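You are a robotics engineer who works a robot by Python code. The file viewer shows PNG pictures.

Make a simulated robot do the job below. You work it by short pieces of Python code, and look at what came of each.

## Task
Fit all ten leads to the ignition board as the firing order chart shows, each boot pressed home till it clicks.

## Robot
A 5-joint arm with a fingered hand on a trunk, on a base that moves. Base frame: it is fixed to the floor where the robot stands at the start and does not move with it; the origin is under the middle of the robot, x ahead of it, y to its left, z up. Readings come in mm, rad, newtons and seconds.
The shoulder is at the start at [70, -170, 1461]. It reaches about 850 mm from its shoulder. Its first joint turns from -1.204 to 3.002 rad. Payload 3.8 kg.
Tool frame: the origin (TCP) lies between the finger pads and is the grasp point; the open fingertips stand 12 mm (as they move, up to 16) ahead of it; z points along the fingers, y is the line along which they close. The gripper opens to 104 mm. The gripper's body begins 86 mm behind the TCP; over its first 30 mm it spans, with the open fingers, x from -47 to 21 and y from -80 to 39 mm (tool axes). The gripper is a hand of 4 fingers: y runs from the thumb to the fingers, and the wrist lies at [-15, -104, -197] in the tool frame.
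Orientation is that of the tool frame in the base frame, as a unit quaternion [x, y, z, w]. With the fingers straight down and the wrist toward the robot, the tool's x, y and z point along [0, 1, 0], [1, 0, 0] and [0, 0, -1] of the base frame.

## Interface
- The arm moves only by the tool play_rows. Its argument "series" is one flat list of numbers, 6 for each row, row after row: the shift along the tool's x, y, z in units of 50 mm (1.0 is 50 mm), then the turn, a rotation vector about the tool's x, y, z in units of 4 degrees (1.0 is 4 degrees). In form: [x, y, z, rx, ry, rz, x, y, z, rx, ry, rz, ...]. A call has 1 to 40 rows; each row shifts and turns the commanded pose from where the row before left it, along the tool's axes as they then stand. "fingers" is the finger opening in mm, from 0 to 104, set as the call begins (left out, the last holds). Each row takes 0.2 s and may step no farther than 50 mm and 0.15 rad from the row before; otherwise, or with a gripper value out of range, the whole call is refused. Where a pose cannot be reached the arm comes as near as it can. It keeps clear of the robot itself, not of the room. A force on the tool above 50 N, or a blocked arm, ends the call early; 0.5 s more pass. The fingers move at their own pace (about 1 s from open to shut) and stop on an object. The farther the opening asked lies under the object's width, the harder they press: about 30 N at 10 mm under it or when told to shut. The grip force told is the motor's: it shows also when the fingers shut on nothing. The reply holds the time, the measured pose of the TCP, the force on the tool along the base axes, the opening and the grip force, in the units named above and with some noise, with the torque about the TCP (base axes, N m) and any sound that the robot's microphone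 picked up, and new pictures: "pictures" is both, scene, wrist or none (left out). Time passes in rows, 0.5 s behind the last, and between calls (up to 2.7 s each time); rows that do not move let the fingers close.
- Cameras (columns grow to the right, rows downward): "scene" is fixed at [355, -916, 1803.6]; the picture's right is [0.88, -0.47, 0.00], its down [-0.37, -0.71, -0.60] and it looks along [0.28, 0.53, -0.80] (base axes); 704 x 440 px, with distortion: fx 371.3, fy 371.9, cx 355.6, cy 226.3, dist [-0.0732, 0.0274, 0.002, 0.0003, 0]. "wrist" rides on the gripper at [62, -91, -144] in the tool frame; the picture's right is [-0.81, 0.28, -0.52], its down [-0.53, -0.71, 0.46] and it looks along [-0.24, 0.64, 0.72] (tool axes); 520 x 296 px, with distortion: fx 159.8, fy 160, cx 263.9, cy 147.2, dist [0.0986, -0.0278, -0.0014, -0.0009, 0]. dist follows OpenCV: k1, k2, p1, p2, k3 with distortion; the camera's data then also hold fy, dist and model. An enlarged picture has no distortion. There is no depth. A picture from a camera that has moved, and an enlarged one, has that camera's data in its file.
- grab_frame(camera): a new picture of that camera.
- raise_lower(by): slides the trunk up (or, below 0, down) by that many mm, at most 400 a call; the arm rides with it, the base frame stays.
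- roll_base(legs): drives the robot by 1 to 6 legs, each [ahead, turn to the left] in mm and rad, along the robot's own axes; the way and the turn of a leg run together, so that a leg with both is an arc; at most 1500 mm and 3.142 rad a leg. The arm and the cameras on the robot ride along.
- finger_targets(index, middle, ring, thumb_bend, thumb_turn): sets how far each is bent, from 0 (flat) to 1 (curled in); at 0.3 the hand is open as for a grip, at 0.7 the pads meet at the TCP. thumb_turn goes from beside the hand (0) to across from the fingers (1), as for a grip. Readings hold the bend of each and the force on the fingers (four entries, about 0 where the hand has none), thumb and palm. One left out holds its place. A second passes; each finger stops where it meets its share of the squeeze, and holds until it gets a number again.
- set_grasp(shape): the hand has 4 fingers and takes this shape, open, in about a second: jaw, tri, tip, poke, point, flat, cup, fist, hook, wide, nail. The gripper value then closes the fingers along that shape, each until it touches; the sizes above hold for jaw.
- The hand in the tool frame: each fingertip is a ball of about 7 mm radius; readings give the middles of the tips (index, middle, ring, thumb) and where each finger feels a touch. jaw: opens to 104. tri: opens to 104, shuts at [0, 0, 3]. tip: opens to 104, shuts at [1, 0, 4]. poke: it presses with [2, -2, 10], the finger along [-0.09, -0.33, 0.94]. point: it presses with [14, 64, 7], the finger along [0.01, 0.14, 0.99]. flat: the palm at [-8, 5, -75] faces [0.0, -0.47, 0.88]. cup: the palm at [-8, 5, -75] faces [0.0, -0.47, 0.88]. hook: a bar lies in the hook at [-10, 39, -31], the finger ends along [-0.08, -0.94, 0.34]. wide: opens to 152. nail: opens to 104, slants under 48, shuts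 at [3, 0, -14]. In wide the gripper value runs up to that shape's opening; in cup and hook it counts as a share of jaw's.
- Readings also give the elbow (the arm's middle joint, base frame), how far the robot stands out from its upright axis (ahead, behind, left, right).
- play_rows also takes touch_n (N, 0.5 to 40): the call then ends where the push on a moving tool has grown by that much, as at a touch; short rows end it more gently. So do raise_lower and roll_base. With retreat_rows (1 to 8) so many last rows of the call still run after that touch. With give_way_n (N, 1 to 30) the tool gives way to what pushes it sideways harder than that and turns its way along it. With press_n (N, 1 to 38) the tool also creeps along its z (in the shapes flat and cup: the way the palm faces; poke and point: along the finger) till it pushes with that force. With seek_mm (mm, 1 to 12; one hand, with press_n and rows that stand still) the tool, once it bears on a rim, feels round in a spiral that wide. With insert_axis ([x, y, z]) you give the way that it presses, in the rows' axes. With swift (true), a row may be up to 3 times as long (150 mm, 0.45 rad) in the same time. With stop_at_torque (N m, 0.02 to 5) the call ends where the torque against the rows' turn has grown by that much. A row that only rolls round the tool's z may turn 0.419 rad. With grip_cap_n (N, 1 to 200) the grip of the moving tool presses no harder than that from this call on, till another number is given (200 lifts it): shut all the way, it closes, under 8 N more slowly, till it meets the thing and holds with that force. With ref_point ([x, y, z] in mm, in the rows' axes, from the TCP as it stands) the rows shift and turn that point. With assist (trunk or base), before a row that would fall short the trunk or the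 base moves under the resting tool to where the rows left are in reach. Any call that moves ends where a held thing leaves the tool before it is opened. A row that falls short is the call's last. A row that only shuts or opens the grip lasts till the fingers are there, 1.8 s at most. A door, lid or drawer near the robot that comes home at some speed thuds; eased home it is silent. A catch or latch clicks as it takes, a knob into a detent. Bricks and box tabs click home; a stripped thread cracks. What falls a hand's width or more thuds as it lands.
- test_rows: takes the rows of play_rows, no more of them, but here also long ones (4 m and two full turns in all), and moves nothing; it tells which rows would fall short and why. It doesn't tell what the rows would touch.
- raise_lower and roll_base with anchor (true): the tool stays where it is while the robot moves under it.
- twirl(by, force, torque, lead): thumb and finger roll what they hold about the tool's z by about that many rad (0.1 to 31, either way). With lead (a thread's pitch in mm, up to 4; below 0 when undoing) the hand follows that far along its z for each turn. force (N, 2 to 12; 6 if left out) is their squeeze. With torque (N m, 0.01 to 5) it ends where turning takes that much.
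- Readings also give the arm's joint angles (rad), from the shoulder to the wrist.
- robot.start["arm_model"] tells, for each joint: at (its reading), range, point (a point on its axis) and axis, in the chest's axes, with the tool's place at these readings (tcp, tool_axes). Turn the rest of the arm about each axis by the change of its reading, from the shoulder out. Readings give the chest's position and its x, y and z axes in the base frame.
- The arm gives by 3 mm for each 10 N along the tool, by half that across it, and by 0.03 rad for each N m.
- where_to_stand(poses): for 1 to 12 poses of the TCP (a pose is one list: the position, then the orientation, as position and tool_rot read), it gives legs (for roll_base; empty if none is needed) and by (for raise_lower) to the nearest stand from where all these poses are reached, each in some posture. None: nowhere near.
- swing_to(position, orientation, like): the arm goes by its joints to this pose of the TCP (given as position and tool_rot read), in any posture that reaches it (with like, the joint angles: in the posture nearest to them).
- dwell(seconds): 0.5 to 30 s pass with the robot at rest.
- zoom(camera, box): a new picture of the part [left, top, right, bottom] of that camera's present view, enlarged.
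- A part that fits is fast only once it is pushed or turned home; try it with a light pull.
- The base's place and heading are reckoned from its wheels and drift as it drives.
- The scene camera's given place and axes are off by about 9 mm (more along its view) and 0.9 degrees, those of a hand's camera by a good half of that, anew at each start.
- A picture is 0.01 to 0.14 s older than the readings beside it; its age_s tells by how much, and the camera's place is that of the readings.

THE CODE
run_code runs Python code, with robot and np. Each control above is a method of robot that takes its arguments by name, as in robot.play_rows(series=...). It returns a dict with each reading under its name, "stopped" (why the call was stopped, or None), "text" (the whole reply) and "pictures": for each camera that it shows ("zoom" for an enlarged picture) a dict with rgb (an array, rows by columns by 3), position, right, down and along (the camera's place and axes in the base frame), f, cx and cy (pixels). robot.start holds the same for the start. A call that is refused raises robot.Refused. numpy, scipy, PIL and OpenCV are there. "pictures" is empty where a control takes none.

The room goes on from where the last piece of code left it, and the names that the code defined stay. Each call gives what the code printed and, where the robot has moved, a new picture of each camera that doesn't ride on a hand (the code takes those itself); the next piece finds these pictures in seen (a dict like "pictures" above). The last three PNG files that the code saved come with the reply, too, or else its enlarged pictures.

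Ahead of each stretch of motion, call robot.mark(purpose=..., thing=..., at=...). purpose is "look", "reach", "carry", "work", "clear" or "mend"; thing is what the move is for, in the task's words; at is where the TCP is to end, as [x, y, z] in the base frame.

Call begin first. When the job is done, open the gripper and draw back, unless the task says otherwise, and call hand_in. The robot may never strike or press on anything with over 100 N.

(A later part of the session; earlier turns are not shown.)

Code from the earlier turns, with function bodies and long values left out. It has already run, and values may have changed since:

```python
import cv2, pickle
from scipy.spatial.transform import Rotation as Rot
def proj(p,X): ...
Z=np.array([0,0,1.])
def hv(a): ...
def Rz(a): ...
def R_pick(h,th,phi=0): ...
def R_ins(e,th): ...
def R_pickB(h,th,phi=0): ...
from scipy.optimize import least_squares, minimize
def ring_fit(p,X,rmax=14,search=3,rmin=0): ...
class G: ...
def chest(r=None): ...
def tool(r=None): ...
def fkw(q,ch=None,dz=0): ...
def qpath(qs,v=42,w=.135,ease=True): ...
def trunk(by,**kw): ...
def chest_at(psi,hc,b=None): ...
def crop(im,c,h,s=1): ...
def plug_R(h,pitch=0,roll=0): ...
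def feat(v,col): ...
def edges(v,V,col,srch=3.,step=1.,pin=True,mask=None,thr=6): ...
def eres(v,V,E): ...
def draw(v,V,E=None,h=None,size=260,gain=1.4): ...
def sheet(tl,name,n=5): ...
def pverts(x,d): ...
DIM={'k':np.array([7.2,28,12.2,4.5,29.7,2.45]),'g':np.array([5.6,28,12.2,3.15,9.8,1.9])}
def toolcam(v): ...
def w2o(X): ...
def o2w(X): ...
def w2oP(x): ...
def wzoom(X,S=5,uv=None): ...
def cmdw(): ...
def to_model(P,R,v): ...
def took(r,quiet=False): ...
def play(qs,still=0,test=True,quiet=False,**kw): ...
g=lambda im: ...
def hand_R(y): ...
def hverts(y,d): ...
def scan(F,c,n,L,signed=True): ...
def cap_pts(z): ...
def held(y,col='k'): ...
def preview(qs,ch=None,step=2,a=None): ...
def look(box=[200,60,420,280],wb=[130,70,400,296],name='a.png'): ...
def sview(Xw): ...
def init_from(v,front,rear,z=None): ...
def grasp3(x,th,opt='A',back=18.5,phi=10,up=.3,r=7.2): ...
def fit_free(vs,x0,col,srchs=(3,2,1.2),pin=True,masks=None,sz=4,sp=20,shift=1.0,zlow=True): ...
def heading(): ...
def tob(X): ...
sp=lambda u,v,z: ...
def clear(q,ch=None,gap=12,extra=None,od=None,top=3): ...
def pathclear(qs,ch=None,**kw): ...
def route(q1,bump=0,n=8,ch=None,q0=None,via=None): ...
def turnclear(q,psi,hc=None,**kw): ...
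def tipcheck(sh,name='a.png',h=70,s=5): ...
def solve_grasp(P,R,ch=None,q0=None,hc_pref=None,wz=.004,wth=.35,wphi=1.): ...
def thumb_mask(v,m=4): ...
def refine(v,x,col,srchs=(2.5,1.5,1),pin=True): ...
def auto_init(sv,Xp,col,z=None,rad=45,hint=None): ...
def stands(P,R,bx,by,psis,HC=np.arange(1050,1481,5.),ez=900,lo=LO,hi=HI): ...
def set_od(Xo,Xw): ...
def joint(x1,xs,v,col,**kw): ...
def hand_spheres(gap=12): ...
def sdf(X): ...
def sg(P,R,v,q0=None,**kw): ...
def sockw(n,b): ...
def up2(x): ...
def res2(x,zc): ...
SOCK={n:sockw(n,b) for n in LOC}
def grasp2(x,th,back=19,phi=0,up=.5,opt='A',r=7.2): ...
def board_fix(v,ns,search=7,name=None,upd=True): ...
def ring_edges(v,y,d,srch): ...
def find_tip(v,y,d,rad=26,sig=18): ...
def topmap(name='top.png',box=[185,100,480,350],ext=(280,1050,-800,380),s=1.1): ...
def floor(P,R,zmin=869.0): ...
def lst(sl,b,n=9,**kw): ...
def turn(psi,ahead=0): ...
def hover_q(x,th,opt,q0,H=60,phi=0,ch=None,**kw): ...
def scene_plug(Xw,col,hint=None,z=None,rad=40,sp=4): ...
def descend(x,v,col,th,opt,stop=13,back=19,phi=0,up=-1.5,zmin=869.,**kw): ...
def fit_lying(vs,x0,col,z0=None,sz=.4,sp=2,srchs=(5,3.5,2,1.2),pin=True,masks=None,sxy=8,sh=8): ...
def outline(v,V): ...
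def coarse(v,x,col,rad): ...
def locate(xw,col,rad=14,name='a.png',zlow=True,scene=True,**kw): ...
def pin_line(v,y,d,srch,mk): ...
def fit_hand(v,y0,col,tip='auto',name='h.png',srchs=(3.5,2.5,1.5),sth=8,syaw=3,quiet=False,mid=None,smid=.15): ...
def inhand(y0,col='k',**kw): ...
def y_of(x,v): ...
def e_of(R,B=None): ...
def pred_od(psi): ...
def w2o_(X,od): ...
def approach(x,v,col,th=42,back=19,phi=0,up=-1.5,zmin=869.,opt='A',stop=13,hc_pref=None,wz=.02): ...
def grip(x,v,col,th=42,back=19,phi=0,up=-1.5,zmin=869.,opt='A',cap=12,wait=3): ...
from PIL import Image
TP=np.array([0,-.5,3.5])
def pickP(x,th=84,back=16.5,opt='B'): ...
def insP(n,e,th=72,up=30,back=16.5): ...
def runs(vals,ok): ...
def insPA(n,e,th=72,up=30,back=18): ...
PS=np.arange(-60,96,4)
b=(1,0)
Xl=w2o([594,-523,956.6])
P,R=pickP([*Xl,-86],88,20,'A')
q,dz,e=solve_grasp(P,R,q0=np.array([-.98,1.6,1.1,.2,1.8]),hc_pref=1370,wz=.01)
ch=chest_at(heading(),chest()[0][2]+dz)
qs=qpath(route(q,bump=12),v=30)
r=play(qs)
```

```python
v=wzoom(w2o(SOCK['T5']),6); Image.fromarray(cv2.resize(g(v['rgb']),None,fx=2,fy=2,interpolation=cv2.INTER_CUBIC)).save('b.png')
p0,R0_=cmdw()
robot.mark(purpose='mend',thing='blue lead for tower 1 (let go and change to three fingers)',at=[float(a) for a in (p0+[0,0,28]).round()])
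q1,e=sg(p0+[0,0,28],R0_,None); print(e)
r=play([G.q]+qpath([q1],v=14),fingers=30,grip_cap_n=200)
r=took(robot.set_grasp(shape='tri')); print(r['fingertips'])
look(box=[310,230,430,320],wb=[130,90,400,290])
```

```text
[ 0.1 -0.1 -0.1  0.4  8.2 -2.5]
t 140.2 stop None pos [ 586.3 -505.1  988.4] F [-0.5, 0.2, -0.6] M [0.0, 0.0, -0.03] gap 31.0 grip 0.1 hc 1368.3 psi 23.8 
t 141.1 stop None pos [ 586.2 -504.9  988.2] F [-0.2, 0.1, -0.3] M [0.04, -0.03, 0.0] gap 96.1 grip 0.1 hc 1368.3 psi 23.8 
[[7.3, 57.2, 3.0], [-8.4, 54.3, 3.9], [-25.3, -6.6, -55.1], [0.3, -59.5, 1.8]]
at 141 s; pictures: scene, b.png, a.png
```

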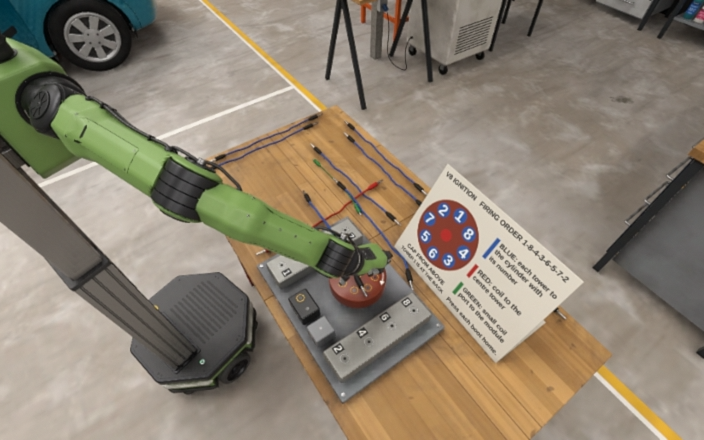

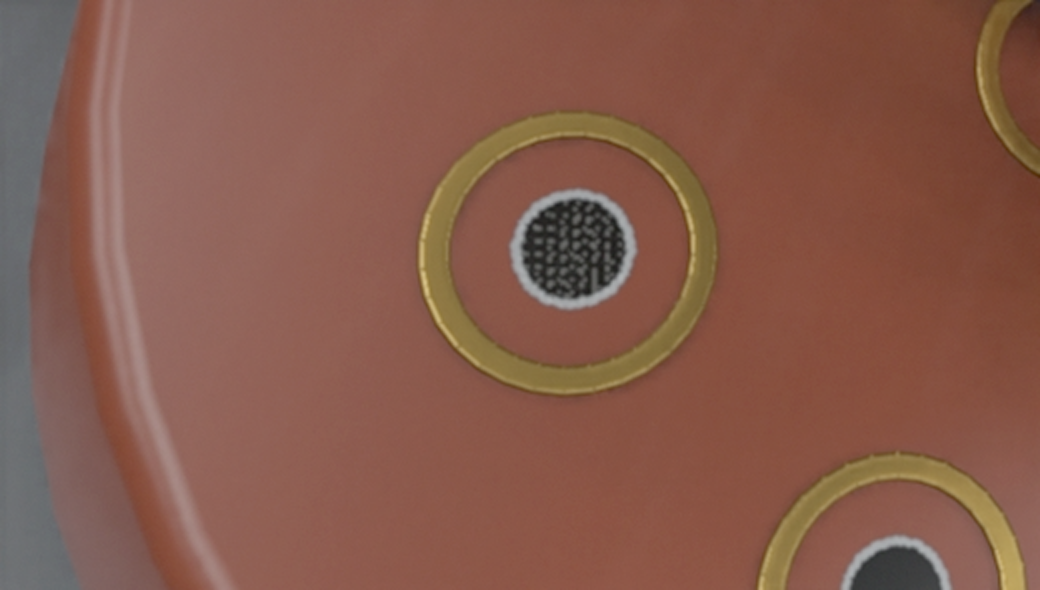

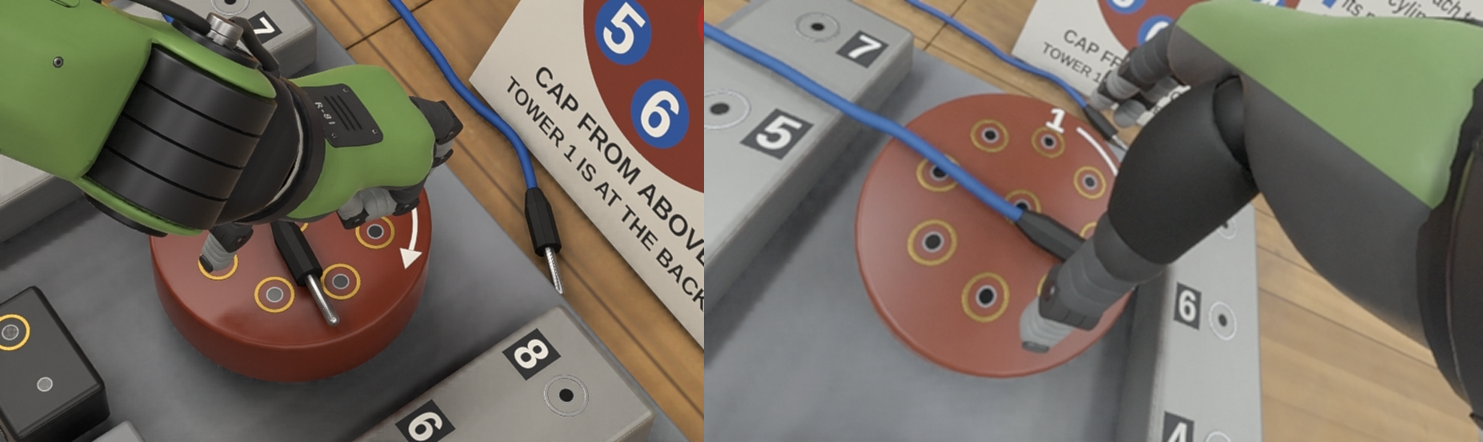

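```python
v=wzoom(w2o(SOCK['C'])+[-10,5,0],3.2); print(G.od); print(board_fix(v,['T1','T2','T7','T5','T6','T8'],search=4,name='b.png'),G.od)
xs=scene_plug([570,-520],'k',hint=-95,z=955.1,rad=30,sp=6)
sv=sview(xs[:3]); v=wzoom(w2o(xs[:3])+[0,20,0],4)
xp,sh,st=fit_free([v,sv],w2oP(xs),'k',shift=1.5,masks=[thumb_mask(v),None],zlow=False,sz=2); print(xp,sh,st)
d=DIM['k']; sheet([draw(sv,pverts(xp,d)+sh,size=460,h=100),draw(v,pverts(xp,d),size=460,h=140)],'a.png'); print(pverts(xp,d)[:,2].min())
```

```text
[ 4.4  -2.24  3.68]
[('T1', [4.1, -2.5], 7058), ('T2', [4.2, -2.5], 8715), ('T7', [4.1, -2.5], 3457), ('T5', [4.3, -2.5], 12549), ('T6', [4.3, -2.5], 15473), ('T8', [4.2, -2.5], 8131)]
(array([ 4.22, -2.51,  0.  ]), 5) [0.49 0.65 3.01]
scene plug [ 571.43 -521.21  955.1   -92.66   -1.4    -1.92] 1.27 (123, 0.24)
[ 568.87 -523.78  957.05  -92.81   -1.86   -0.37] [ 0.09 -0.54 -0.18] (190, 0.16)
948.9258931656839
at 141 s; pictures: b.png, a.png
```

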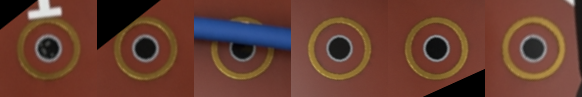

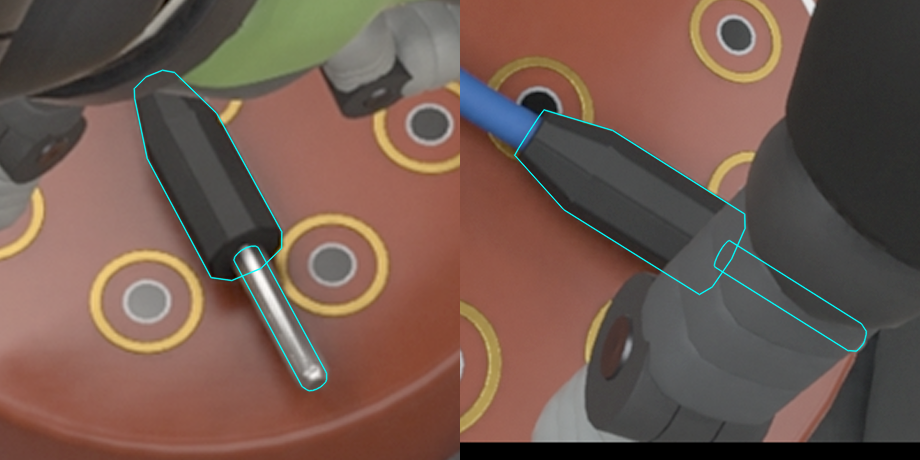

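```python
def board3(v,ns,search=5,upd=True,quiet=False):
    """3-D shift of the board as this wrist view sees it (odometry frame); returns a function socket -> point"""
    U=[];X0=[];S=[]
    for n in ns:
        X=w2o(SOCK[n]); u=proj(v,X)
        if not(14<u[0]<v['rgb'].shape[1]-14 and 14<u[1]<v['rgb'].shape[0]-14): continue
        uv,Y,s=ring_fit(v,X,rmax=6 if n in('coilS','mod') else 13,search=search); U.append(uv); X0.append(X); S.append((n,round(s)))
    U=np.array(U); X0=np.array(X0); c=X0.mean(0); w=np.array([s[1] for s in S]); w=np.clip(w/np.median(w),0,1)
    T=lambda x,X:(X-c)@Rot.from_rotvec(x[3:]/1000).as_matrix().T+c+x[:3]
    f=lambda x:np.r_[((proj(v,T(x,X0))-U)*w[:,None]).ravel()/.3,x[2]/1.5,x[3:]/4]
    x=least_squares(f,np.zeros(6),loss='soft_l1').x; r=np.linalg.norm(proj(v,T(x,X0))-U,axis=1)
    if not quiet: print('board',x.round(1),[(s[0],s[1],round(float(a),1)) for s,a in zip(S,r)])
    out={n:T(x,w2o(SOCK[n])) for n in SOCK}
    if upd: set_od(c+[x[0],x[1],0],o2w(c))
    return out,x
v=wzoom(w2o(SOCK['C'])+[-10,15,0],3.0); Bd,xb=board3(v,['T1','T2','T5','T6','T8']); print(G.od)
xr,E=refine(v,xp+[xb[0],xb[1],0,0,0,0],'k',pin=False); print(xr,len(E),'low over cap',pverts(xr,d)[:,2].min()-Bd['C'][2])
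print(toolcam(v)[0],tool()[0],cmdw()[0])
def tripose(x,th=86,back=18,opt='A',up=0,phi=0):
    A=plug_R(x[3],x[4],0); R=A@Rz(np.radians(x[3])).T@(R_pick(x[3],th,phi) if opt=='A' else R_pickB(x[3],th,-phi)); return x[:3]-back*A[:,0]+up*A[:,2]-R@TP,R
P,R=tripose(xr); q,dz,e=solve_grasp(*to_model(P,R,v),hc_pref=chest()[0][2],wz=.02,wth=.8,wphi=.8); print(P,q,dz,e)
print(sg(P,R,v))
```

```text
board [ 0.1  0.  -0.2 -0.8  0.6 -0.7] [('T1', 6602, 0.1), ('T2', 8872, 0.1), ('T5', 12980, 0.0), ('T6', 16738, 0.1), ('T8', 8121, 0.1)]
[0.44 0.67 2.94]
[ 568.87 -523.86  957.18  -92.7    -1.82   -0.08] 114 low over cap 1.3595306508146905
[ 584.48 -504.01  986.97] [ 586.2 -504.9  988.2] [ 585.92 -504.72  988.44]
[ 570.24 -505.56  960.09] [-1.01  1.59  1.19  0.04  1.92] 24.241185138719924 [ 0. -0. -0.  0.  0. -0.]
(array([-1.02,  1.62,  1.02,  0.38,  2.04]), array([ 0.2, -0.1, -0.2,  0.5, 10.3, -4. ]))
at 141 s; pictures: 388_zoom.png
```

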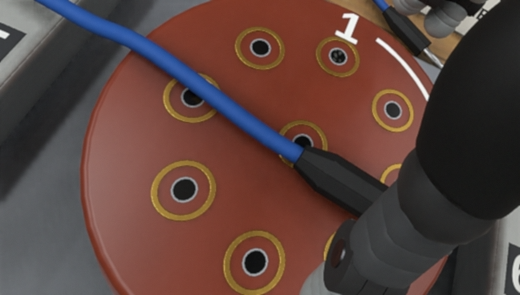

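```python
P,R=tripose(xr,up=-.7)
robot.mark(purpose='reach',thing='boot of the blue lead for tower 1',at=[float(a) for a in P.round()])
Pm,Rm=to_model(P,R,v); trunk(24)
q,e=sg(Pm,Rm,None); qm,e2=sg(Pm+[0,0,18],Rm,None); print(e,e2)
r=play(qpath([qm,q],v=14),fingers=32); print(r['fingertips'])
v=wzoom(xr[:3]+[0,20,0],4); x2,E=refine(v,xr,'k',pin=False); y=y_of(x2,v); print(x2,len(E),y)
def rel(y,r=None):
    a=hand_R(y)[:,0]; ft=np.array((r or G.last)['fingertips']); n=np.array([a[2],0,-a[0]])*(1 if y[3]>0 else -1)
    for nm,t in (('index',ft[0]),('middle',ft[1]),('thumb',ft[3])):
        w=t-y[:3]; print('  ',nm,'back %.1f'%-(w@a),'boot outward by %.1f'%-(w@n),'side %.1f'%(w-(w@a)*a)[1])
rel(y)
sheet([draw(v,pverts(x2,d),E,size=460,h=140)],'b.png'); look(box=[310,230,430,320],wb=[200,130,340,230])
```

```text
t 142.5 stop None pos [ 586.1 -504.6 1011.2] F [0.4, 0.7, 0.4] M [-0.01, 0.02, 0.04] gap 101.3 grip 0.0 hc 1389.5 psi 23.8 
[ 0.1 -0.  -0.1  0.1  2.5 -1.2] [ 0.2 -0.1 -0.2  0.5  9.8 -3.9]
t 144.2 stop None pos [ 570.1 -506.4  961.8] F [0.3, 0.5, 0.4] M [0.02, -0.01, -0.03] gap 31.3 grip 0.1 hc 1391.0 psi 23.8 
[[8.5, 21.1, 4.0], [-9.0, 21.7, 2.8], [-25.2, -7.7, -56.5], [0.2, -22.4, 2.3]]
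[ 570.34 -523.01  957.59  -92.54   -1.72    6.54] 116 [-16.2    0.81   5.5   87.67   0.31   0.  ]
   index back 24.6 boot outward by 0.5 side 20.4
   middle back 7.2 boot outward by 2.4 side 20.9
   thumb back 16.6 boot outward by 2.5 side -23.1
at 144 s; pictures: scene, b.png, a.png
```

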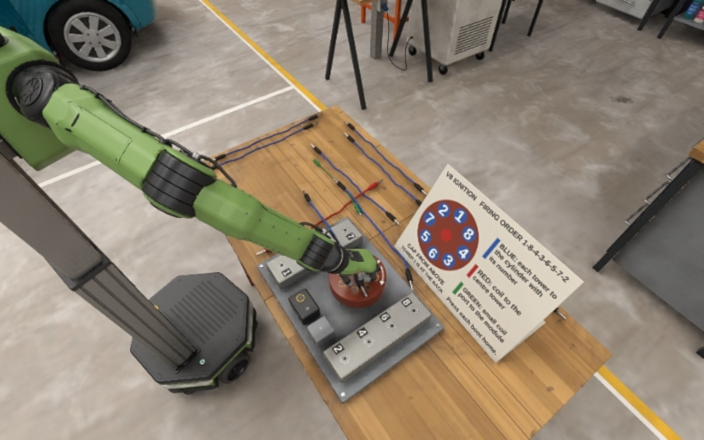

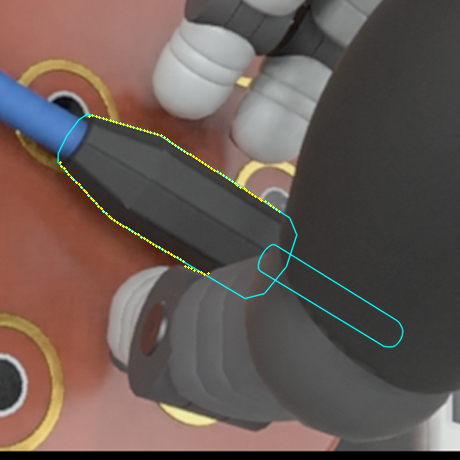

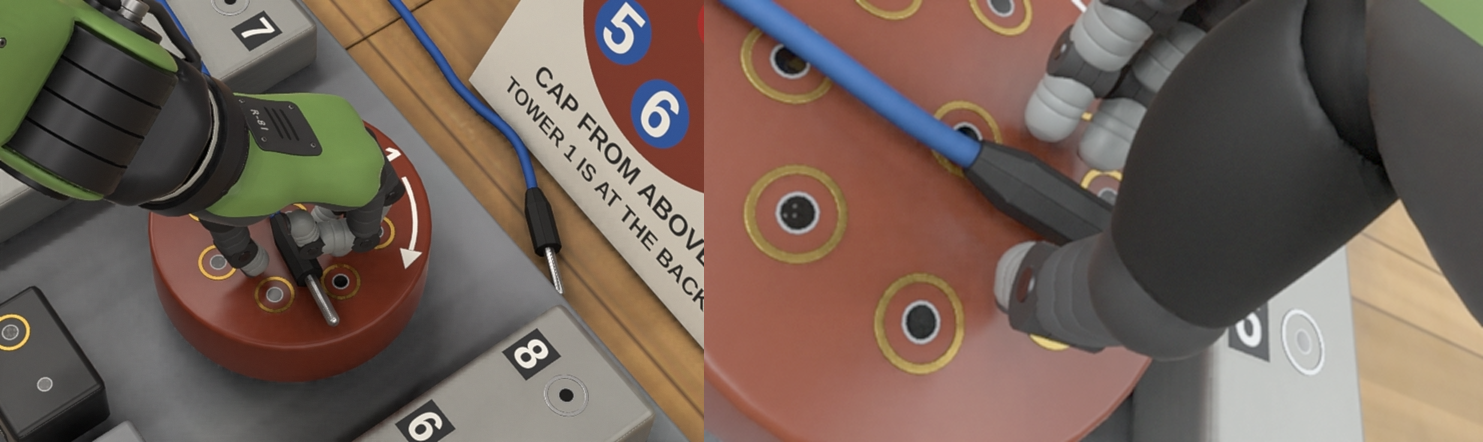

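```python
p0,R0_=cmdw(); q,e=sg(p0+[0,1.0,-2.8],R0_,None); print(e)
r=play([q],touch_n=2.5); 
r=play([],still=3,fingers=0,grip_cap_n=24); print(r['finger forces'],r['fingertips'],r['bend'])
v=wzoom(xr[:3]+[0,20,0],5); x2,E=refine(v,x2,'k',pin=False); y=y_of(x2,v); print(x2,len(E),y); rel(y)
sheet([draw(v,pverts(x2,d),E,size=460,h=140)],'b.png'); look(box=[310,230,430,320],wb=[200,130,340,230])
```

```text
[-0.   0.   0.1 -0.1 -1.5  0.7]
t 145.1 stop None pos [ 569.7 -504.8  960. ] F [-0.1, 0.6, 0.3] M [-0.02, -0.01, 0.01] gap 33.7 grip 0.1 hc 1390.7 psi 23.8 
t 147.1 stop None pos [ 569.6 -504.9  960.4] F [0.4, 0.6, 1.3] M [0.04, 0.01, 0.0] gap 10.0 grip 24.5 hc 1390.7 psi 23.8 {'mean force': [-0.03, 0.21, 0.41], 'touch': [[6.2, 6.9, 4.2], [-8.8, 6.1, 5.1], None, [-0.8, -8.6, 3.4]]}
[11.3, 8.5, 0.1, 0.0, 20.6, 0.0] [[6.4, 11.3, 4.1], [-9.1, 10.1, 2.8], [-25.2, -7.9, -61.9], [0.0, -13.1, 1.8]] [0.67, 0.69, 0.99, 0.64, 1.0]
[ 567.   -523.3   957.19  -93.89    0.3     4.72] 80 [-18.21  -2.55   3.36  84.55  -1.02   0.  ]
   index back 24.7 boot outward by -3.1 side 13.4
   middle back 9.3 boot outward by -0.3 side 12.5
   thumb back 18.1 boot outward by -0.2 side -10.9
at 147 s; pictures: scene, b.png, a.png
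```

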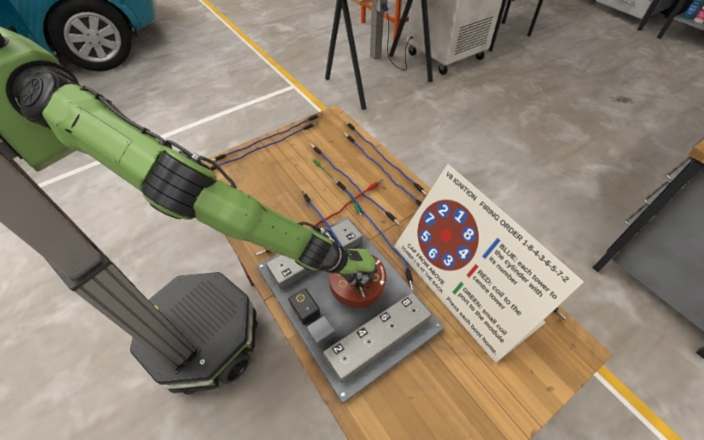

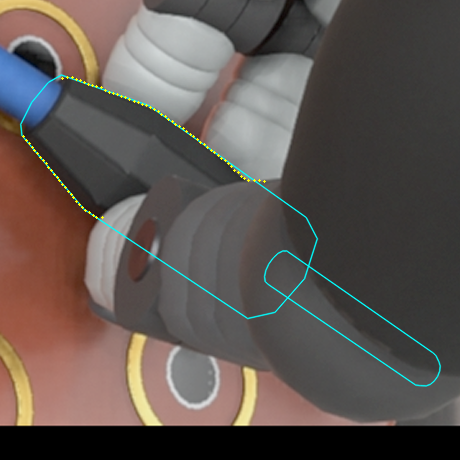

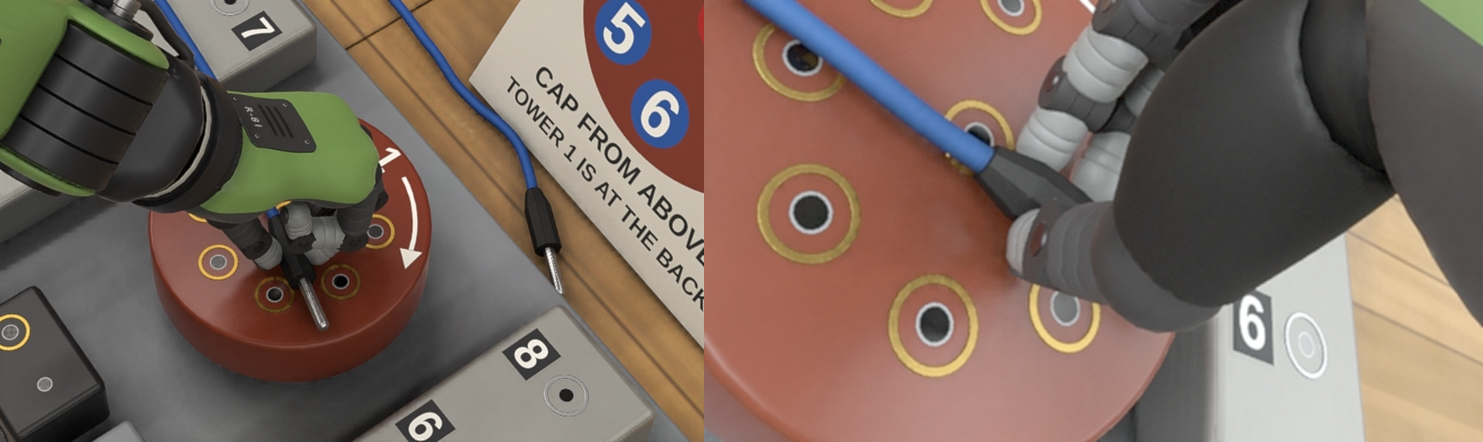

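```python
def pin_axis(sv,X0,a,d,t0=2,srch=3.):
    """centre points of the pin's silhouette in a view, and the centre of its round end"""
    C=sv['cache'].setdefault('C3',np.sqrt(cv2.GaussianBlur(sv['rgb'].astype(np.float32),(0,0),.6)+5)*16); Fp=feat(sv,'p')
    u=proj(sv,X0+a*10)-proj(sv,X0); u/=np.linalg.norm(u); n=np.array([u[1],-u[0]]); out=[]
    for t in np.arange(t0,d[4]-d[5],1.):
        X=X0+a*t; c=proj(sv,X); ppm=sv['f']/((X-sv['position'])@sv['along']); rho=d[5]*ppm
        ss,pts,gr=scan(Fp,c,n,round(srch*ppm+rho))
        if ss is None: continue
        s=np.arange(-srch*ppm,srch*ppm,.25); l,r=np.maximum(-np.interp(s-rho,ss,gr),0)**.5,np.maximum(np.interp(s+rho,ss,gr),0)**.5; sc=(l+r)/2+np.minimum(l,r); b=sc.argmax()
        if sc[b]>4 and 0<b<len(s)-1: out.append(c+s[b]*n)
    return np.array(out).reshape(-1,2)
sv=sview(o2w(x2[:3])); v=wzoom(x2[:3]+[0,20,0],5)
PL=pin_axis(sv,x2[:3],plug_R(*x2[3:6])[:,0],d,t0=5); print(len(PL))
def fs_mask(sv,pts):
    U=[(proj(sv,c),rr*sv['f']/((c-sv['position'])@sv['along'])) for c,rr in pts]
    return lambda c:any(np.hypot(*(c-u))<rr for u,rr in U)
def finger_balls(r=None,m=1.5):
    r=r or G.last; p,R=tool(r); ft=np.array(r['fingertips']); out=[]
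    for t,sg_ in ((ft[0],1),(ft[1],1),(ft[3],-1)):
        for s in np.linspace(0,1,4): out.append((p+R@(t+s*np.array([0,sg_*12,-12])),7+2*s+m))
    nm,C,rr=hand_spheres(12)
    out+=[(p+R@c,b+m) for n,c,b in zip(nm,C,rr) if n not in('idxtip','thtip','midD','midP')]
    return out
x3,sh,st=fit_free([v,sv],x2,'k',shift=1.0,masks=[thumb_mask(v),fs_mask(sv,finger_balls())],zlow=False,sz=2); y=y_of(x3,v); print(x3,sh,st,y); rel(y)
sheet([draw(sv,pverts(x3,d)+sh,size=460,h=80),draw(v,pverts(x3,d),size=460,h=140)],'a.png')
YH=y.copy(); tip,a=held(YH); print(tip,a)
def tilt_dir(e,tl): return -Z*np.cos(np.radians(tl))+hv(e)*np.sin(np.radians(tl))
def solve_ins(X,tip,a,tl,q0,ch=None,e=None):
    """pin tip at X, pin leaning forward by tl degrees in the hand's plane"""
    ch=ch or chest()
    def f(x):
        p,R=fkw(x[:5],ch,x[5]); ee=e_of(R); r=np.r_[p+R@tip-X,200*(R@a-tilt_dir(ee,tl))]
        return np.r_[r,x[5]] if e is None else np.r_[r,3*((ee-e+180)%360-180)]
    s=least_squares(f,np.r_[q0,0.],x_scale=[1,1,1,1,1,300]); return s.x[:5],s.x[5],e_of(fkw(s.x[:5],ch)[1]),np.abs(s.fun).max()
for tl in (-10,-20):
  for ps in (23.8,18,12):
    ch=chest_at(ps,1391); q,dz,e,er=solve_ins(w2o(SOCK['T1'])+[0,0,12],tip,a,tl,np.array([-.2,1.1,.8,.6,2.5]),ch); print(tl,ps,q,round(e),round(er,2),clear(q,ch,top=2),fkw(q,ch)[1][2,2].round(2))
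```

```text
23
[ 566.41 -523.58  957.47  -95.94   -1.67    6.93] [-1.24 -0.93 -0.68] (119, 0.48) [-18.55  -3.12   3.11  86.5   -3.09   0.  ]
   index back 25.6 boot outward by -2.5 side 13.0
   middle back 10.1 boot outward by -0.3 side 12.7
   thumb back 18.0 boot outward by 0.2 side -10.9
[-48.25  -4.73   4.93] [-1.   -0.05  0.06]
-10 23.8 [0.02 0.95 0.31 0.98 2.34] 51 0.0 [(32.2, 'ringM', 'cap'), (33.9, 'ringP', 'cap')] -0.23
-10 18 [-0.01  0.92  0.59  0.74  2.32] 48 0.0 [(32.2, 'ringM', 'cap'), (33.9, 'ringP', 'cap')] -0.23
-10 12 [0.02 0.86 0.82 0.49 2.25] 41 0.0 [(32.2, 'ringM', 'cap'), (33.9, 'ringP', 'cap')] -0.23
-20 23.8 [-0.17  1.03  0.58  0.77  2.34] 54 0.0 [(40.0, 'ringP', 'cap'), (40.4, 'ringD', 'cap')] -0.4
-20 18 [-0.15  1.    0.84  0.48  2.31] 47 0.0 [(40.0, 'ringP', 'cap'), (40.4, 'ringD', 'cap')] -0.4
-20 12 [-0.07  0.91  1.06  0.16  2.22] 37 0.0 [(40.0, 'ringP', 'cap'), (40.4, 'ringD', 'cap')] -0.4
at 147 s; pictures: a.png
```

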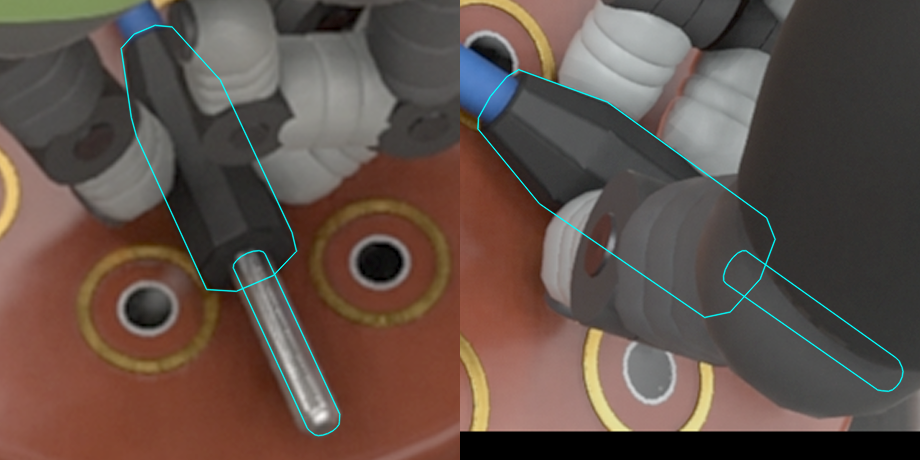

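```python
ch=chest_at(heading(),1341); qh,dz,e,er=solve_ins(w2o(SOCK['T1'])+[0,0,12],tip,a,-18,np.array([-.2,1.1,.8,.6,2.5]),ch); print(qh,e,er)
q1,_=sg(cmdw()[0]+[0,0,14],cmdw()[1],None)
qs=qpath([q1]+route(qh,bump=12,q0=q1)); preview(qs,a=a); print(pathclear(qs[1:],extra=tip),len(qs))
print([round((fkw(q)[0]+fkw(q)[1]@tip)[2]) for q in qs])
```

```text
[-0.22  1.13  0.59  0.9   2.43] 60.90060994824024 3.2366696434138476e-06
  tcp [ 572. -505.  966.] wrist [ 474. -510. 1167.] cam [ 488. -435. 1112.] elbow [ 295. -427. 1372.] pin [-0.1  -1.   -0.03]
  tcp [ 580. -501.  989.] wrist [ 473. -540. 1181.] cam [ 494. -456. 1143.] elbow [ 281. -433. 1363.] pin [-0.16 -0.96 -0.24]
  tcp [ 593. -493. 1011.] wrist [ 463. -561. 1180.] cam [ 496. -474. 1164.] elbow [ 263. -439. 1342.] pin [-0.22 -0.86 -0.46]
  tcp [ 606. -485. 1030.] wrist [ 453. -575. 1167.] cam [ 495. -490. 1174.] elbow [ 251. -438. 1313.] pin [-0.23 -0.71 -0.66]
  tcp [ 618. -477. 1044.] wrist [ 446. -580. 1144.] cam [ 492. -503. 1174.] elbow [ 246. -429. 1280.] pin [-0.21 -0.52 -0.82]
  tcp [ 630. -470. 1054.] wrist [ 443. -577. 1115.] cam [ 491. -512. 1165.] elbow [ 251. -414. 1249.] pin [-0.16 -0.32 -0.93]
  tcp [ 633. -468. 1056.] wrist [ 443. -575. 1108.] cam [ 491. -513. 1161.] elbow [ 254. -409. 1242.] pin [-0.15 -0.27 -0.95]
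(19.0, 'idxtip', 'cap', 0) 12
[963, 970, 975, 981, 987, 992, 996, 1000, 1003, 1006, 1008, 1009]
at 147 s; pictures: none, as the robot has not moved
```

```python
robot.mark(purpose='carry',thing='blue lead to tower 1',at=[float(x) for x in (SOCK['T1']+[8,14,57]).round()])
r=play(qs); r=trunk(-46); print(r['finger forces'],r['fingertips'])
look(box=[320,215,437,288],wb=[190,130,330,240])
```

```text
t 150.4 stop None pos [ 632.9 -466.7 1056.2] F [-0.5, -0.1, -0.4] M [-0.08, -0.02, -0.01] gap 10.0 grip 23.7 hc 1391.8 psi 23.8 {'touch': [[6.4, 6.5, 4.7], [-9.4, 6.1, 4.6], None, [-0.9, -8.9, 3.4]]}
t 151.6 stop None pos [ 632.1 -466.8 1010.8] F [-0.5, 0.0, -0.1] M [-0.05, 0.03, -0.01] gap 10.0 grip 23.6 hc 1345.3 psi 23.8 {'touch': [[5.8, 7.2, 5.4], [-9.5, 6.2, 4.7], None, [-0.7, -8.3, 2.9]]}
[9.6, 10.6, 0.1, 0.0, 20.8, 0.0] [[6.4, 11.3, 4.1], [-9.1, 10.1, 2.8], [-25.7, -3.9, -65.8], [-1.2, -12.5, 1.7]]
at 152 s; pictures: scene, a.png
```

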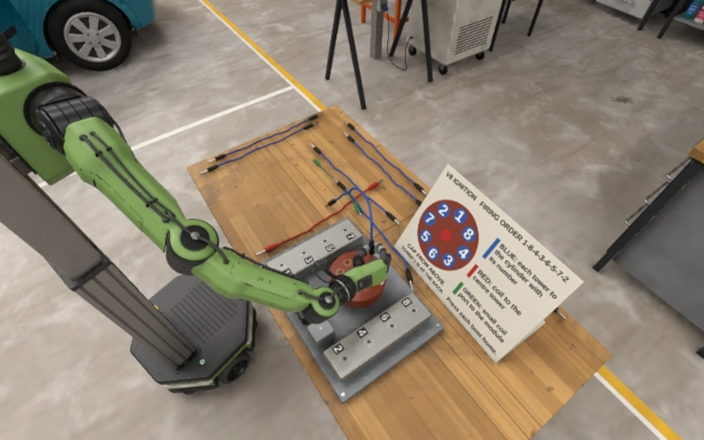

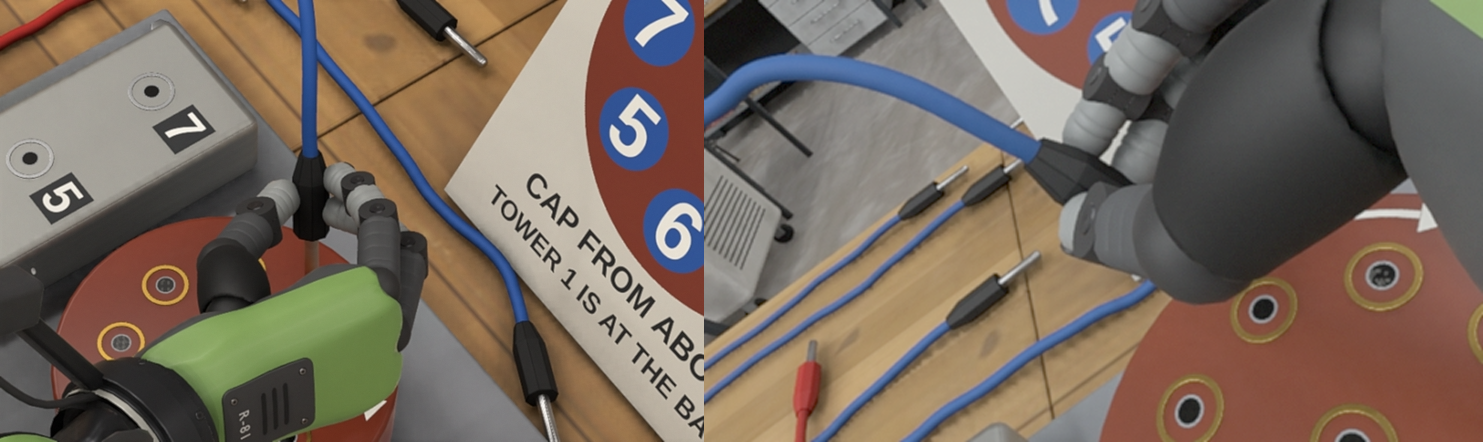

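```python
def x_of(y,p,R):
    A=R@hand_R(y); return p+R@y[:3],A
def fit_inhand(y0,col,views,masks,pins,srchs=(2.5,1.5,1.0),sig=(1.5,1.,1.5,4,3,15),shift=1.2,pose=None):
    """views[0]: wrist view in the odometry frame; others may shift a little"""
    d=DIM['g' if col=='g' else 'k']; p,R=pose or toolcam(views[0]); n=len(views); y0=np.array(y0,float); x=np.r_[y0,np.zeros(3*(n-1))]
    VV=lambda x,i:hverts(x[:6],d)@R.T+p+(0 if i==0 else x[3+3*i:6+3*i])
    for srch in srchs:
        EE=[edges(v,VV(x,i),col,srch=srch,step=.6,pin=pins[i],mask=masks[i],thr=4) for i,v in enumerate(views)]
        f=lambda x:np.concatenate([eres(v,VV(x,i),E)/1.5 for i,(v,E) in enumerate(zip(views,EE))])
        def gg(x):
            r=f(x); fs=srch/2; return np.r_[np.sign(r)*fs*np.sqrt(np.log1p((r/fs)**2)),(x[:6]-y0)/sig,x[6:]/shift]
        x=least_squares(gg,x).x
    G.tl=[draw(v,VV(x,i),E,size=460,h=140 if i==0 else 70) for i,(v,E) in enumerate(zip(views,EE))]
    return x[:6],x[6:],[len(E) for E in EE],round(float(np.median(abs(f(x)))*1.5),2)
vb=wzoom(w2o(SOCK['T5']),2.6); Bd,xb=board3(vb,['T2','C','T7','T5','T6','T3']); Image.fromarray(vb['rgb']).save('b.png'); print(G.od)
p,R=tool(); v=wzoom(p+R@np.array([-5,0,3]),6); sv=sview(o2w(p+R@np.array([-15,0,3])))
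y,sh,n,res=fit_inhand(YH,'k',[v,sv],[thumb_mask(v),fs_mask(sv,finger_balls(m=-1))],[False,False]); print(y,sh,n,res,held(y)); rel(y); sheet(G.tl,'a.png')
pc,Rc=toolcam(vb); print('tip to T1',pc+Rc@held(y)[0]-Bd['T1'],Rc@held(y)[1])
```

```text
board [ 0.5 -1.8 -0.5 -0.4  0.1  1.1] [('T2', 7672, 0.0), ('C', 10620, 0.0), ('T7', 9945, 0.0), ('T3', 15275, 0.0)]
[-0.55  1.89  3.96]
[-19.57  -2.29   2.44  89.73  -1.08   5.11] [0.63 0.14 0.32] [76, 96] 0.2 (array([-49.36,  -2.85,   2.58]), array([-1.  , -0.02,  0.  ]))
   index back 26.2 boot outward by -1.8 side 13.1
   middle back 10.7 boot outward by -0.4 side 12.2
   thumb back 18.2 boot outward by 0.7 side -10.6
tip to T1 [-0.05  0.29 15.8 ] [-0.14 -0.34 -0.93]
at 152 s; pictures: b.png, a.png
```

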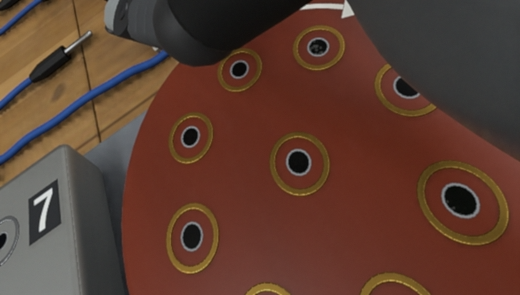

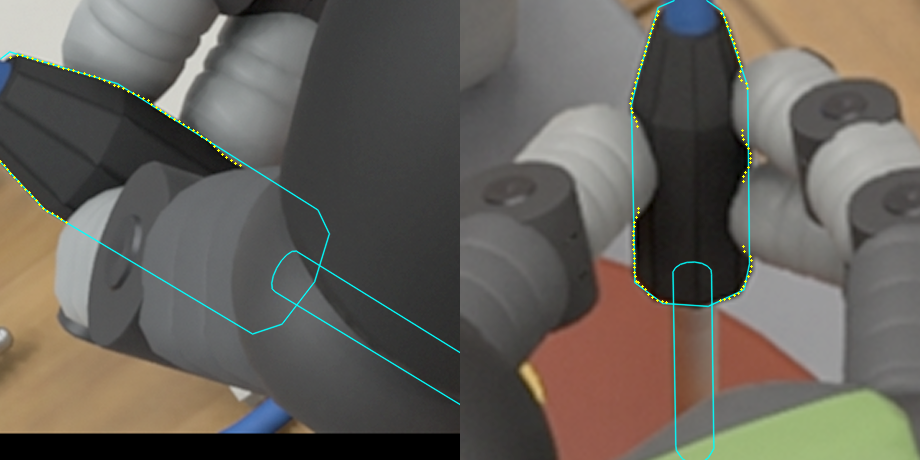

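```python
YH=y.copy(); tip,a=held(YH); ball=tip-a*2.55
pm,Rm=cmdw(); S=pm+Rm@(Rc.T@(Bd['T1']-pc)); print(S, pm+Rm@ball-S)
def state(r=None):
    p,R=tool(r); print('   ball-S',(p+R@ball-S).round(1),'axis',(R@a).round(2),'tips',G.last['fingertips'],G.last['finger forces'])
robot.mark(purpose='work',thing='blue lead into tower 1',at=[float(x) for x in (SOCK['T1']+[0,0,19]).round()])
q=G.q; qs=[]
for h in (13,8,4,1.5,-.5,-2.5):
    q,_,e,er=solve_ins(S+[0,0,h],ball,a,-20,q); qs.append(q)
print(q,e,er)
r=play(qs,still=2,touch_n=2.5); state()
look(box=[320,215,437,288],wb=[190,130,330,240])
```

```text
[ 624.58 -481.11  948.07] [ 0.32  1.15 18.17]
[-0.19  1.08  0.58  0.84  2.45] 55.33750944564292 3.5481497517864113e-06
t 153.5 stop None pos [ 634.6 -471.3  991.1] F [-0.6, 0.1, 0.9] M [-0.07, -0.01, 0.02] gap 10.0 grip 24.2 hc 1342.5 psi 23.8 {'mean force': [0.23, -0.01, 1.32], 'touch': [[6.9, 7.5, 5.3], [-9.0, 5.5, 4.7], None, [-1.1, -8.6, 3.5]]}
   ball-S [ 0.6 -0.4 -1.8] axis [-0.19 -0.28 -0.94] tips [[6.4, 11.3, 4.1], [-9.1, 10.1, 2.8], [-25.7, -3.9, -65.8], [-1.2, -12.5, 1.7]] [9.3, 10.6, 0.0, 0.0, 20.5, 0.1]
at 154 s; pictures: scene, a.png
```

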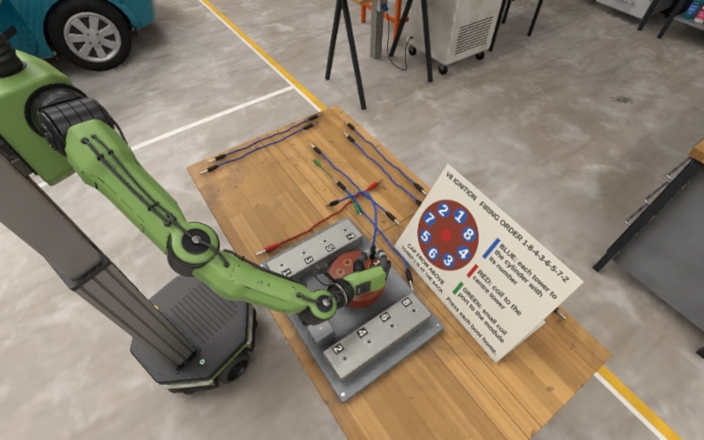

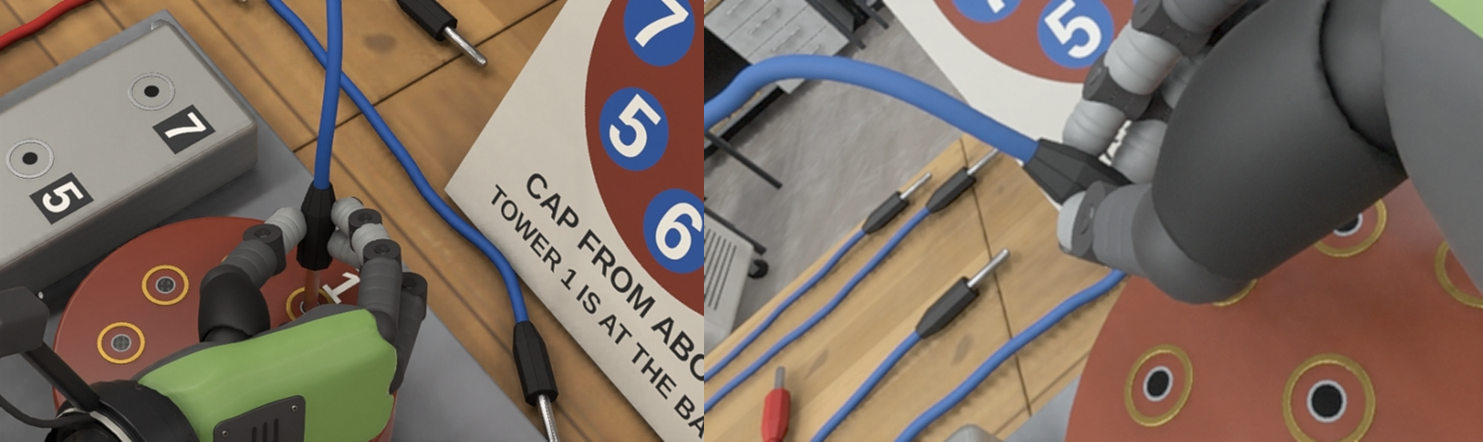

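```python
def meas(y0,col='k',pins=(False,False),name='a.png',**kw):
    p,R=tool(); v=wzoom(p+R@np.array([-5 if y0[3]>0 else 18,0,3]),6); sv=sview(o2w(p+R@np.array([-15 if y0[3]>0 else 15,0,3])))
    y,sh,n,res=fit_inhand(y0,col,[v,sv],[thumb_mask(v),fs_mask(sv,finger_balls(m=-1))],pins,**kw); print('in hand',y,sh,n,res,'tip',held(y,col)[0]); rel(y); sheet(G.tl,name); G.v=v; G.svv=sv; return y
y=meas(YH)
sv=G.svv; Image.fromarray(np.hstack([crop(g(sv['rgb']),proj(sv,S),40,6)])).save('b.png')
```

```text
in hand [-19.46  -1.84   2.76  92.19  -1.82   3.51] [1.34 0.48 0.61] [78, 111] 0.34 tip [-49.23  -2.79   1.62]
   index back 26.3 boot outward by -0.3 side 12.3
   middle back 10.7 boot outward by 0.4 side 11.6
   thumb back 17.9 boot outward by 1.8 side -11.2
at 154 s; pictures: a.png, b.png
```

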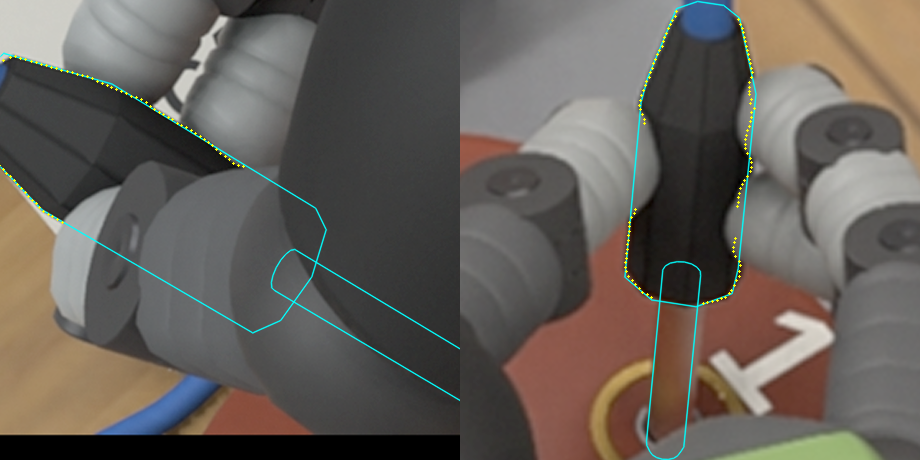

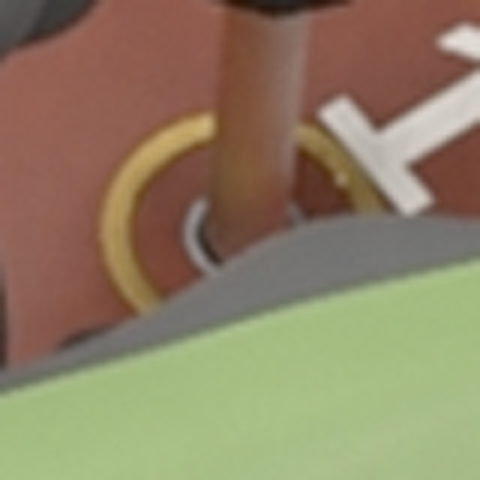

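```python
def plug_at(th,c,yaw,back,d=DIM['k']):
    y=np.r_[0,0,0,th,yaw,0.]; a=hand_R(y)[:,0]; return c+a*(back+d[4]-d[5]),a
a=hand_R(y)[:,0]; c=y[:3]-a*18.3; print(c)
q=G.q; qs=[]
for th,tl,dp in ((90,-20,2.6),(86,-16,3.4),(81.5,-11.5,4.5),(77,-7,6),(72.5,-2.5,8),(69,1,10)):
    bl,aa=plug_at(th,c,-1.5,18.3); q,_,e,er=solve_ins(S-[0,0,dp],bl,aa,tl,q); qs.append(q); print(q,round(e),fkw(q)[0],clear(q,top=1))
r=play(qs,still=2,touch_n=9); ball,a=bl,aa; state()
y=meas(np.r_[c+aa*18.3,75,-1.5,0],sig=(1.5,1,1.5,8,3,15),srchs=(3,2,1.2,1))
```

```text
[-1.19 -1.26  3.46]
[-0.19  1.09  0.57  0.86  2.44] 56 [ 632.57 -471.16  990.61] [(20.9, 'ringP', 'cap')]
[-0.19  1.09  0.56  0.87  2.45] 56 [ 630.93 -473.7   990.79] [(21.1, 'ringP', 'cap')]
[-0.19  1.09  0.55  0.88  2.45] 56 [ 629.02 -476.61  990.54] [(20.8, 'ringP', 'cap')]
[-0.19  1.08  0.54  0.88  2.45] 56 [ 627.06 -479.55  989.61] [(19.8, 'ringP', 'cap')]
[-0.19  1.08  0.52  0.89  2.45] 55 [ 625.04 -482.5   987.9 ] [(18.1, 'ringP', 'cap')]
[-0.18  1.08  0.51  0.89  2.45] 55 [ 623.43 -484.78  985.94] [(16.1, 'ringP', 'cap')]
t 155.3 stop None pos [ 624.3 -482.5  985.6] F [1.0, 2.0, 3.8] M [0.04, -0.04, 0.03] gap 9.6 grip 24.7 hc 1345.1 psi 23.8 {'mean force': [1.17, 1.54, 3.75], 'touch': [[7.0, 6.6, 3.5], [-7.3, 6.1, 7.3], None, [0.1, -8.2, 4.5]]}
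   ball-S [  1.1   2.3 -10.3] axis [ 0.02  0.02 -1.  ] tips [[6.4, 11.3, 4.1], [-8.4, 8.6, 3.4], [-25.7, -3.9, -65.8], [-1.2, -12.5, 1.7]] [10.6, 7.4, 0.0, 0.0, 17.8, 0.0]
in hand [-16.94  -1.59  10.03  72.93  -0.26   9.41] [ 1.07 -0.65 -0.01] [76, 64] 0.15 tip [-45.42  -1.72  18.78]
   index back 24.1 boot outward by -1.2 side 12.8
   middle back 10.2 boot outward by 3.8 side 10.1
   thumb back 17.4 boot outward by 3.3 side -11.0
at 156 s; pictures: scene, a.png
```

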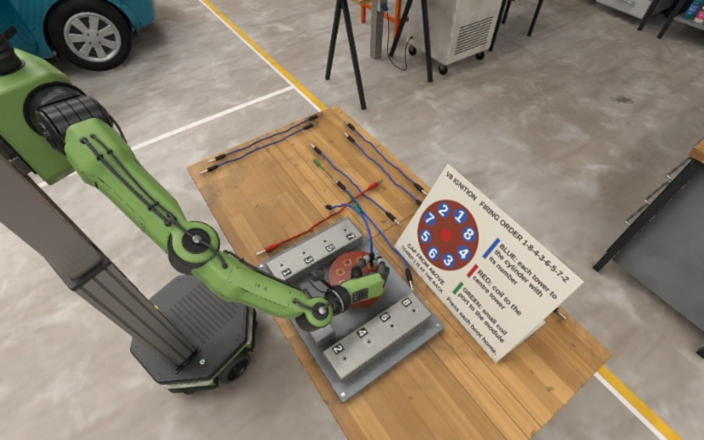

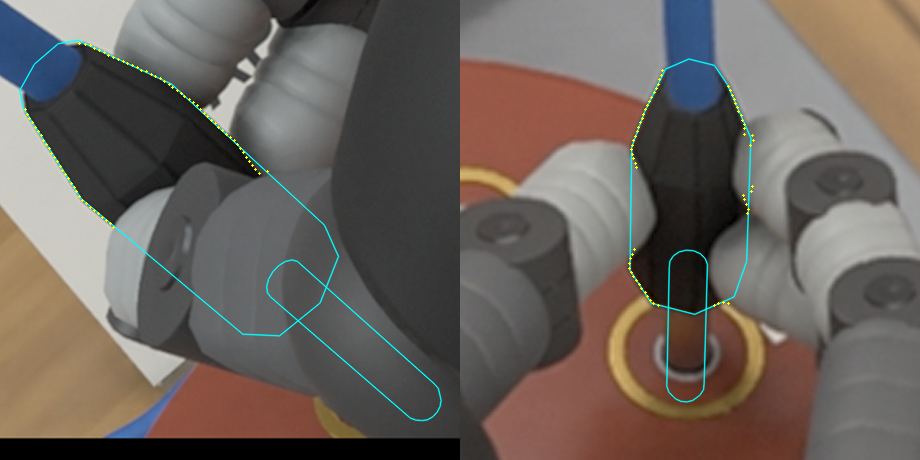

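```python
pm,Rm=cmdw(); a=hand_R(y)[:,0]; print('front-S',pm+Rm@y[:3]-S,'axis',Rm@a)
c=y[:3]-a*10; h0=(pm+Rm@y[:3]-S)[2]
q=G.q; qs=[]
for th,hf in ((70,h0-2.5),(68,h0-5),(66,h0-7.5),(65,h0-10),(64,h0-12.5)):
    aa=hand_R(np.r_[0,0,0,th,-.5,0])[:,0]; fr=c+aa*10; q,_,e,er=solve_ins(S+[0,0,hf],fr,aa,0,q); qs.append(q); print(q,round(e),fkw(q)[0],clear(q,top=1))
r=play(qs,still=2,touch_n=10); ball,a=fr,aa; state()
y=meas(np.r_[fr,65,-.5,5],sig=(1.5,1,1.5,8,3,15),srchs=(3,2,1.2,1)); pm,Rm=cmdw(); print('front-S',pm+Rm@y[:3]-S,'axis',Rm@hand_R(y)[:,0])
```

```text
front-S [ 0.85  2.44 18.35] axis [-0.01 -0.05 -1.  ]
[-0.19  1.07  0.51  0.87  2.46] 53 [ 623.25 -485.3   983.29] [(13.1, 'ringP', 'cap')]
[-0.22  1.08  0.55  0.84  2.45] 53 [ 623.47 -485.04  980.93] [(12.4, 'ringP', 'cap')]
[-0.24  1.1   0.59  0.8   2.45] 54 [ 623.68 -484.78  978.56] [(11.6, 'ringP', 'cap')]
[-0.26  1.1   0.6   0.78  2.44] 54 [ 623.77 -484.64  976.12] [(10.0, 'ringP', 'cap')]
[-0.27  1.1   0.62  0.76  2.44] 53 [ 623.87 -484.5   973.67] [(8.3, 'ringP', 'cap')]
t 157.1 stop None pos [ 622.5 -485.9  977.8] F [0.9, 0.7, 9.8] M [0.11, -0.1, 0.0] gap 9.5 grip 24.1 hc 1347.3 psi 23.8 {'mean force': [1.05, 1.47, 9.66], 'touch': [[8.6, 7.0, 3.8], [-4.3, 6.4, 9.5], None, [1.2, -8.2, 4.0]]}
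   ball-S [-1.2 -1.3 10. ] axis [ 0.01  0.   -1.  ] tips [[6.4, 11.3, 4.1], [-8.4, 8.6, 3.4], [-25.7, -3.9, -65.8], [0.2, -11.9, 1.2]] [10.5, 7.4, 0.1, 0.0, 18.2, 0.0]
in hand [-14.22  -1.92  12.53  65.15  -0.71   4.81] [ 0.84 -0.27 -0.02] [75, 61] 0.22 tip [-41.26  -2.29  25.05]
   index back 22.4 boot outward by -1.0 side 12.9
   middle back 9.3 boot outward by 5.8 side 10.4
   thumb back 17.7 boot outward by 4.2 side -10.2
front-S [-0.67  0.62 11.71] axis [-0.01 -0.01 -1.  ]
at 157 s; pictures: scene, a.png
```

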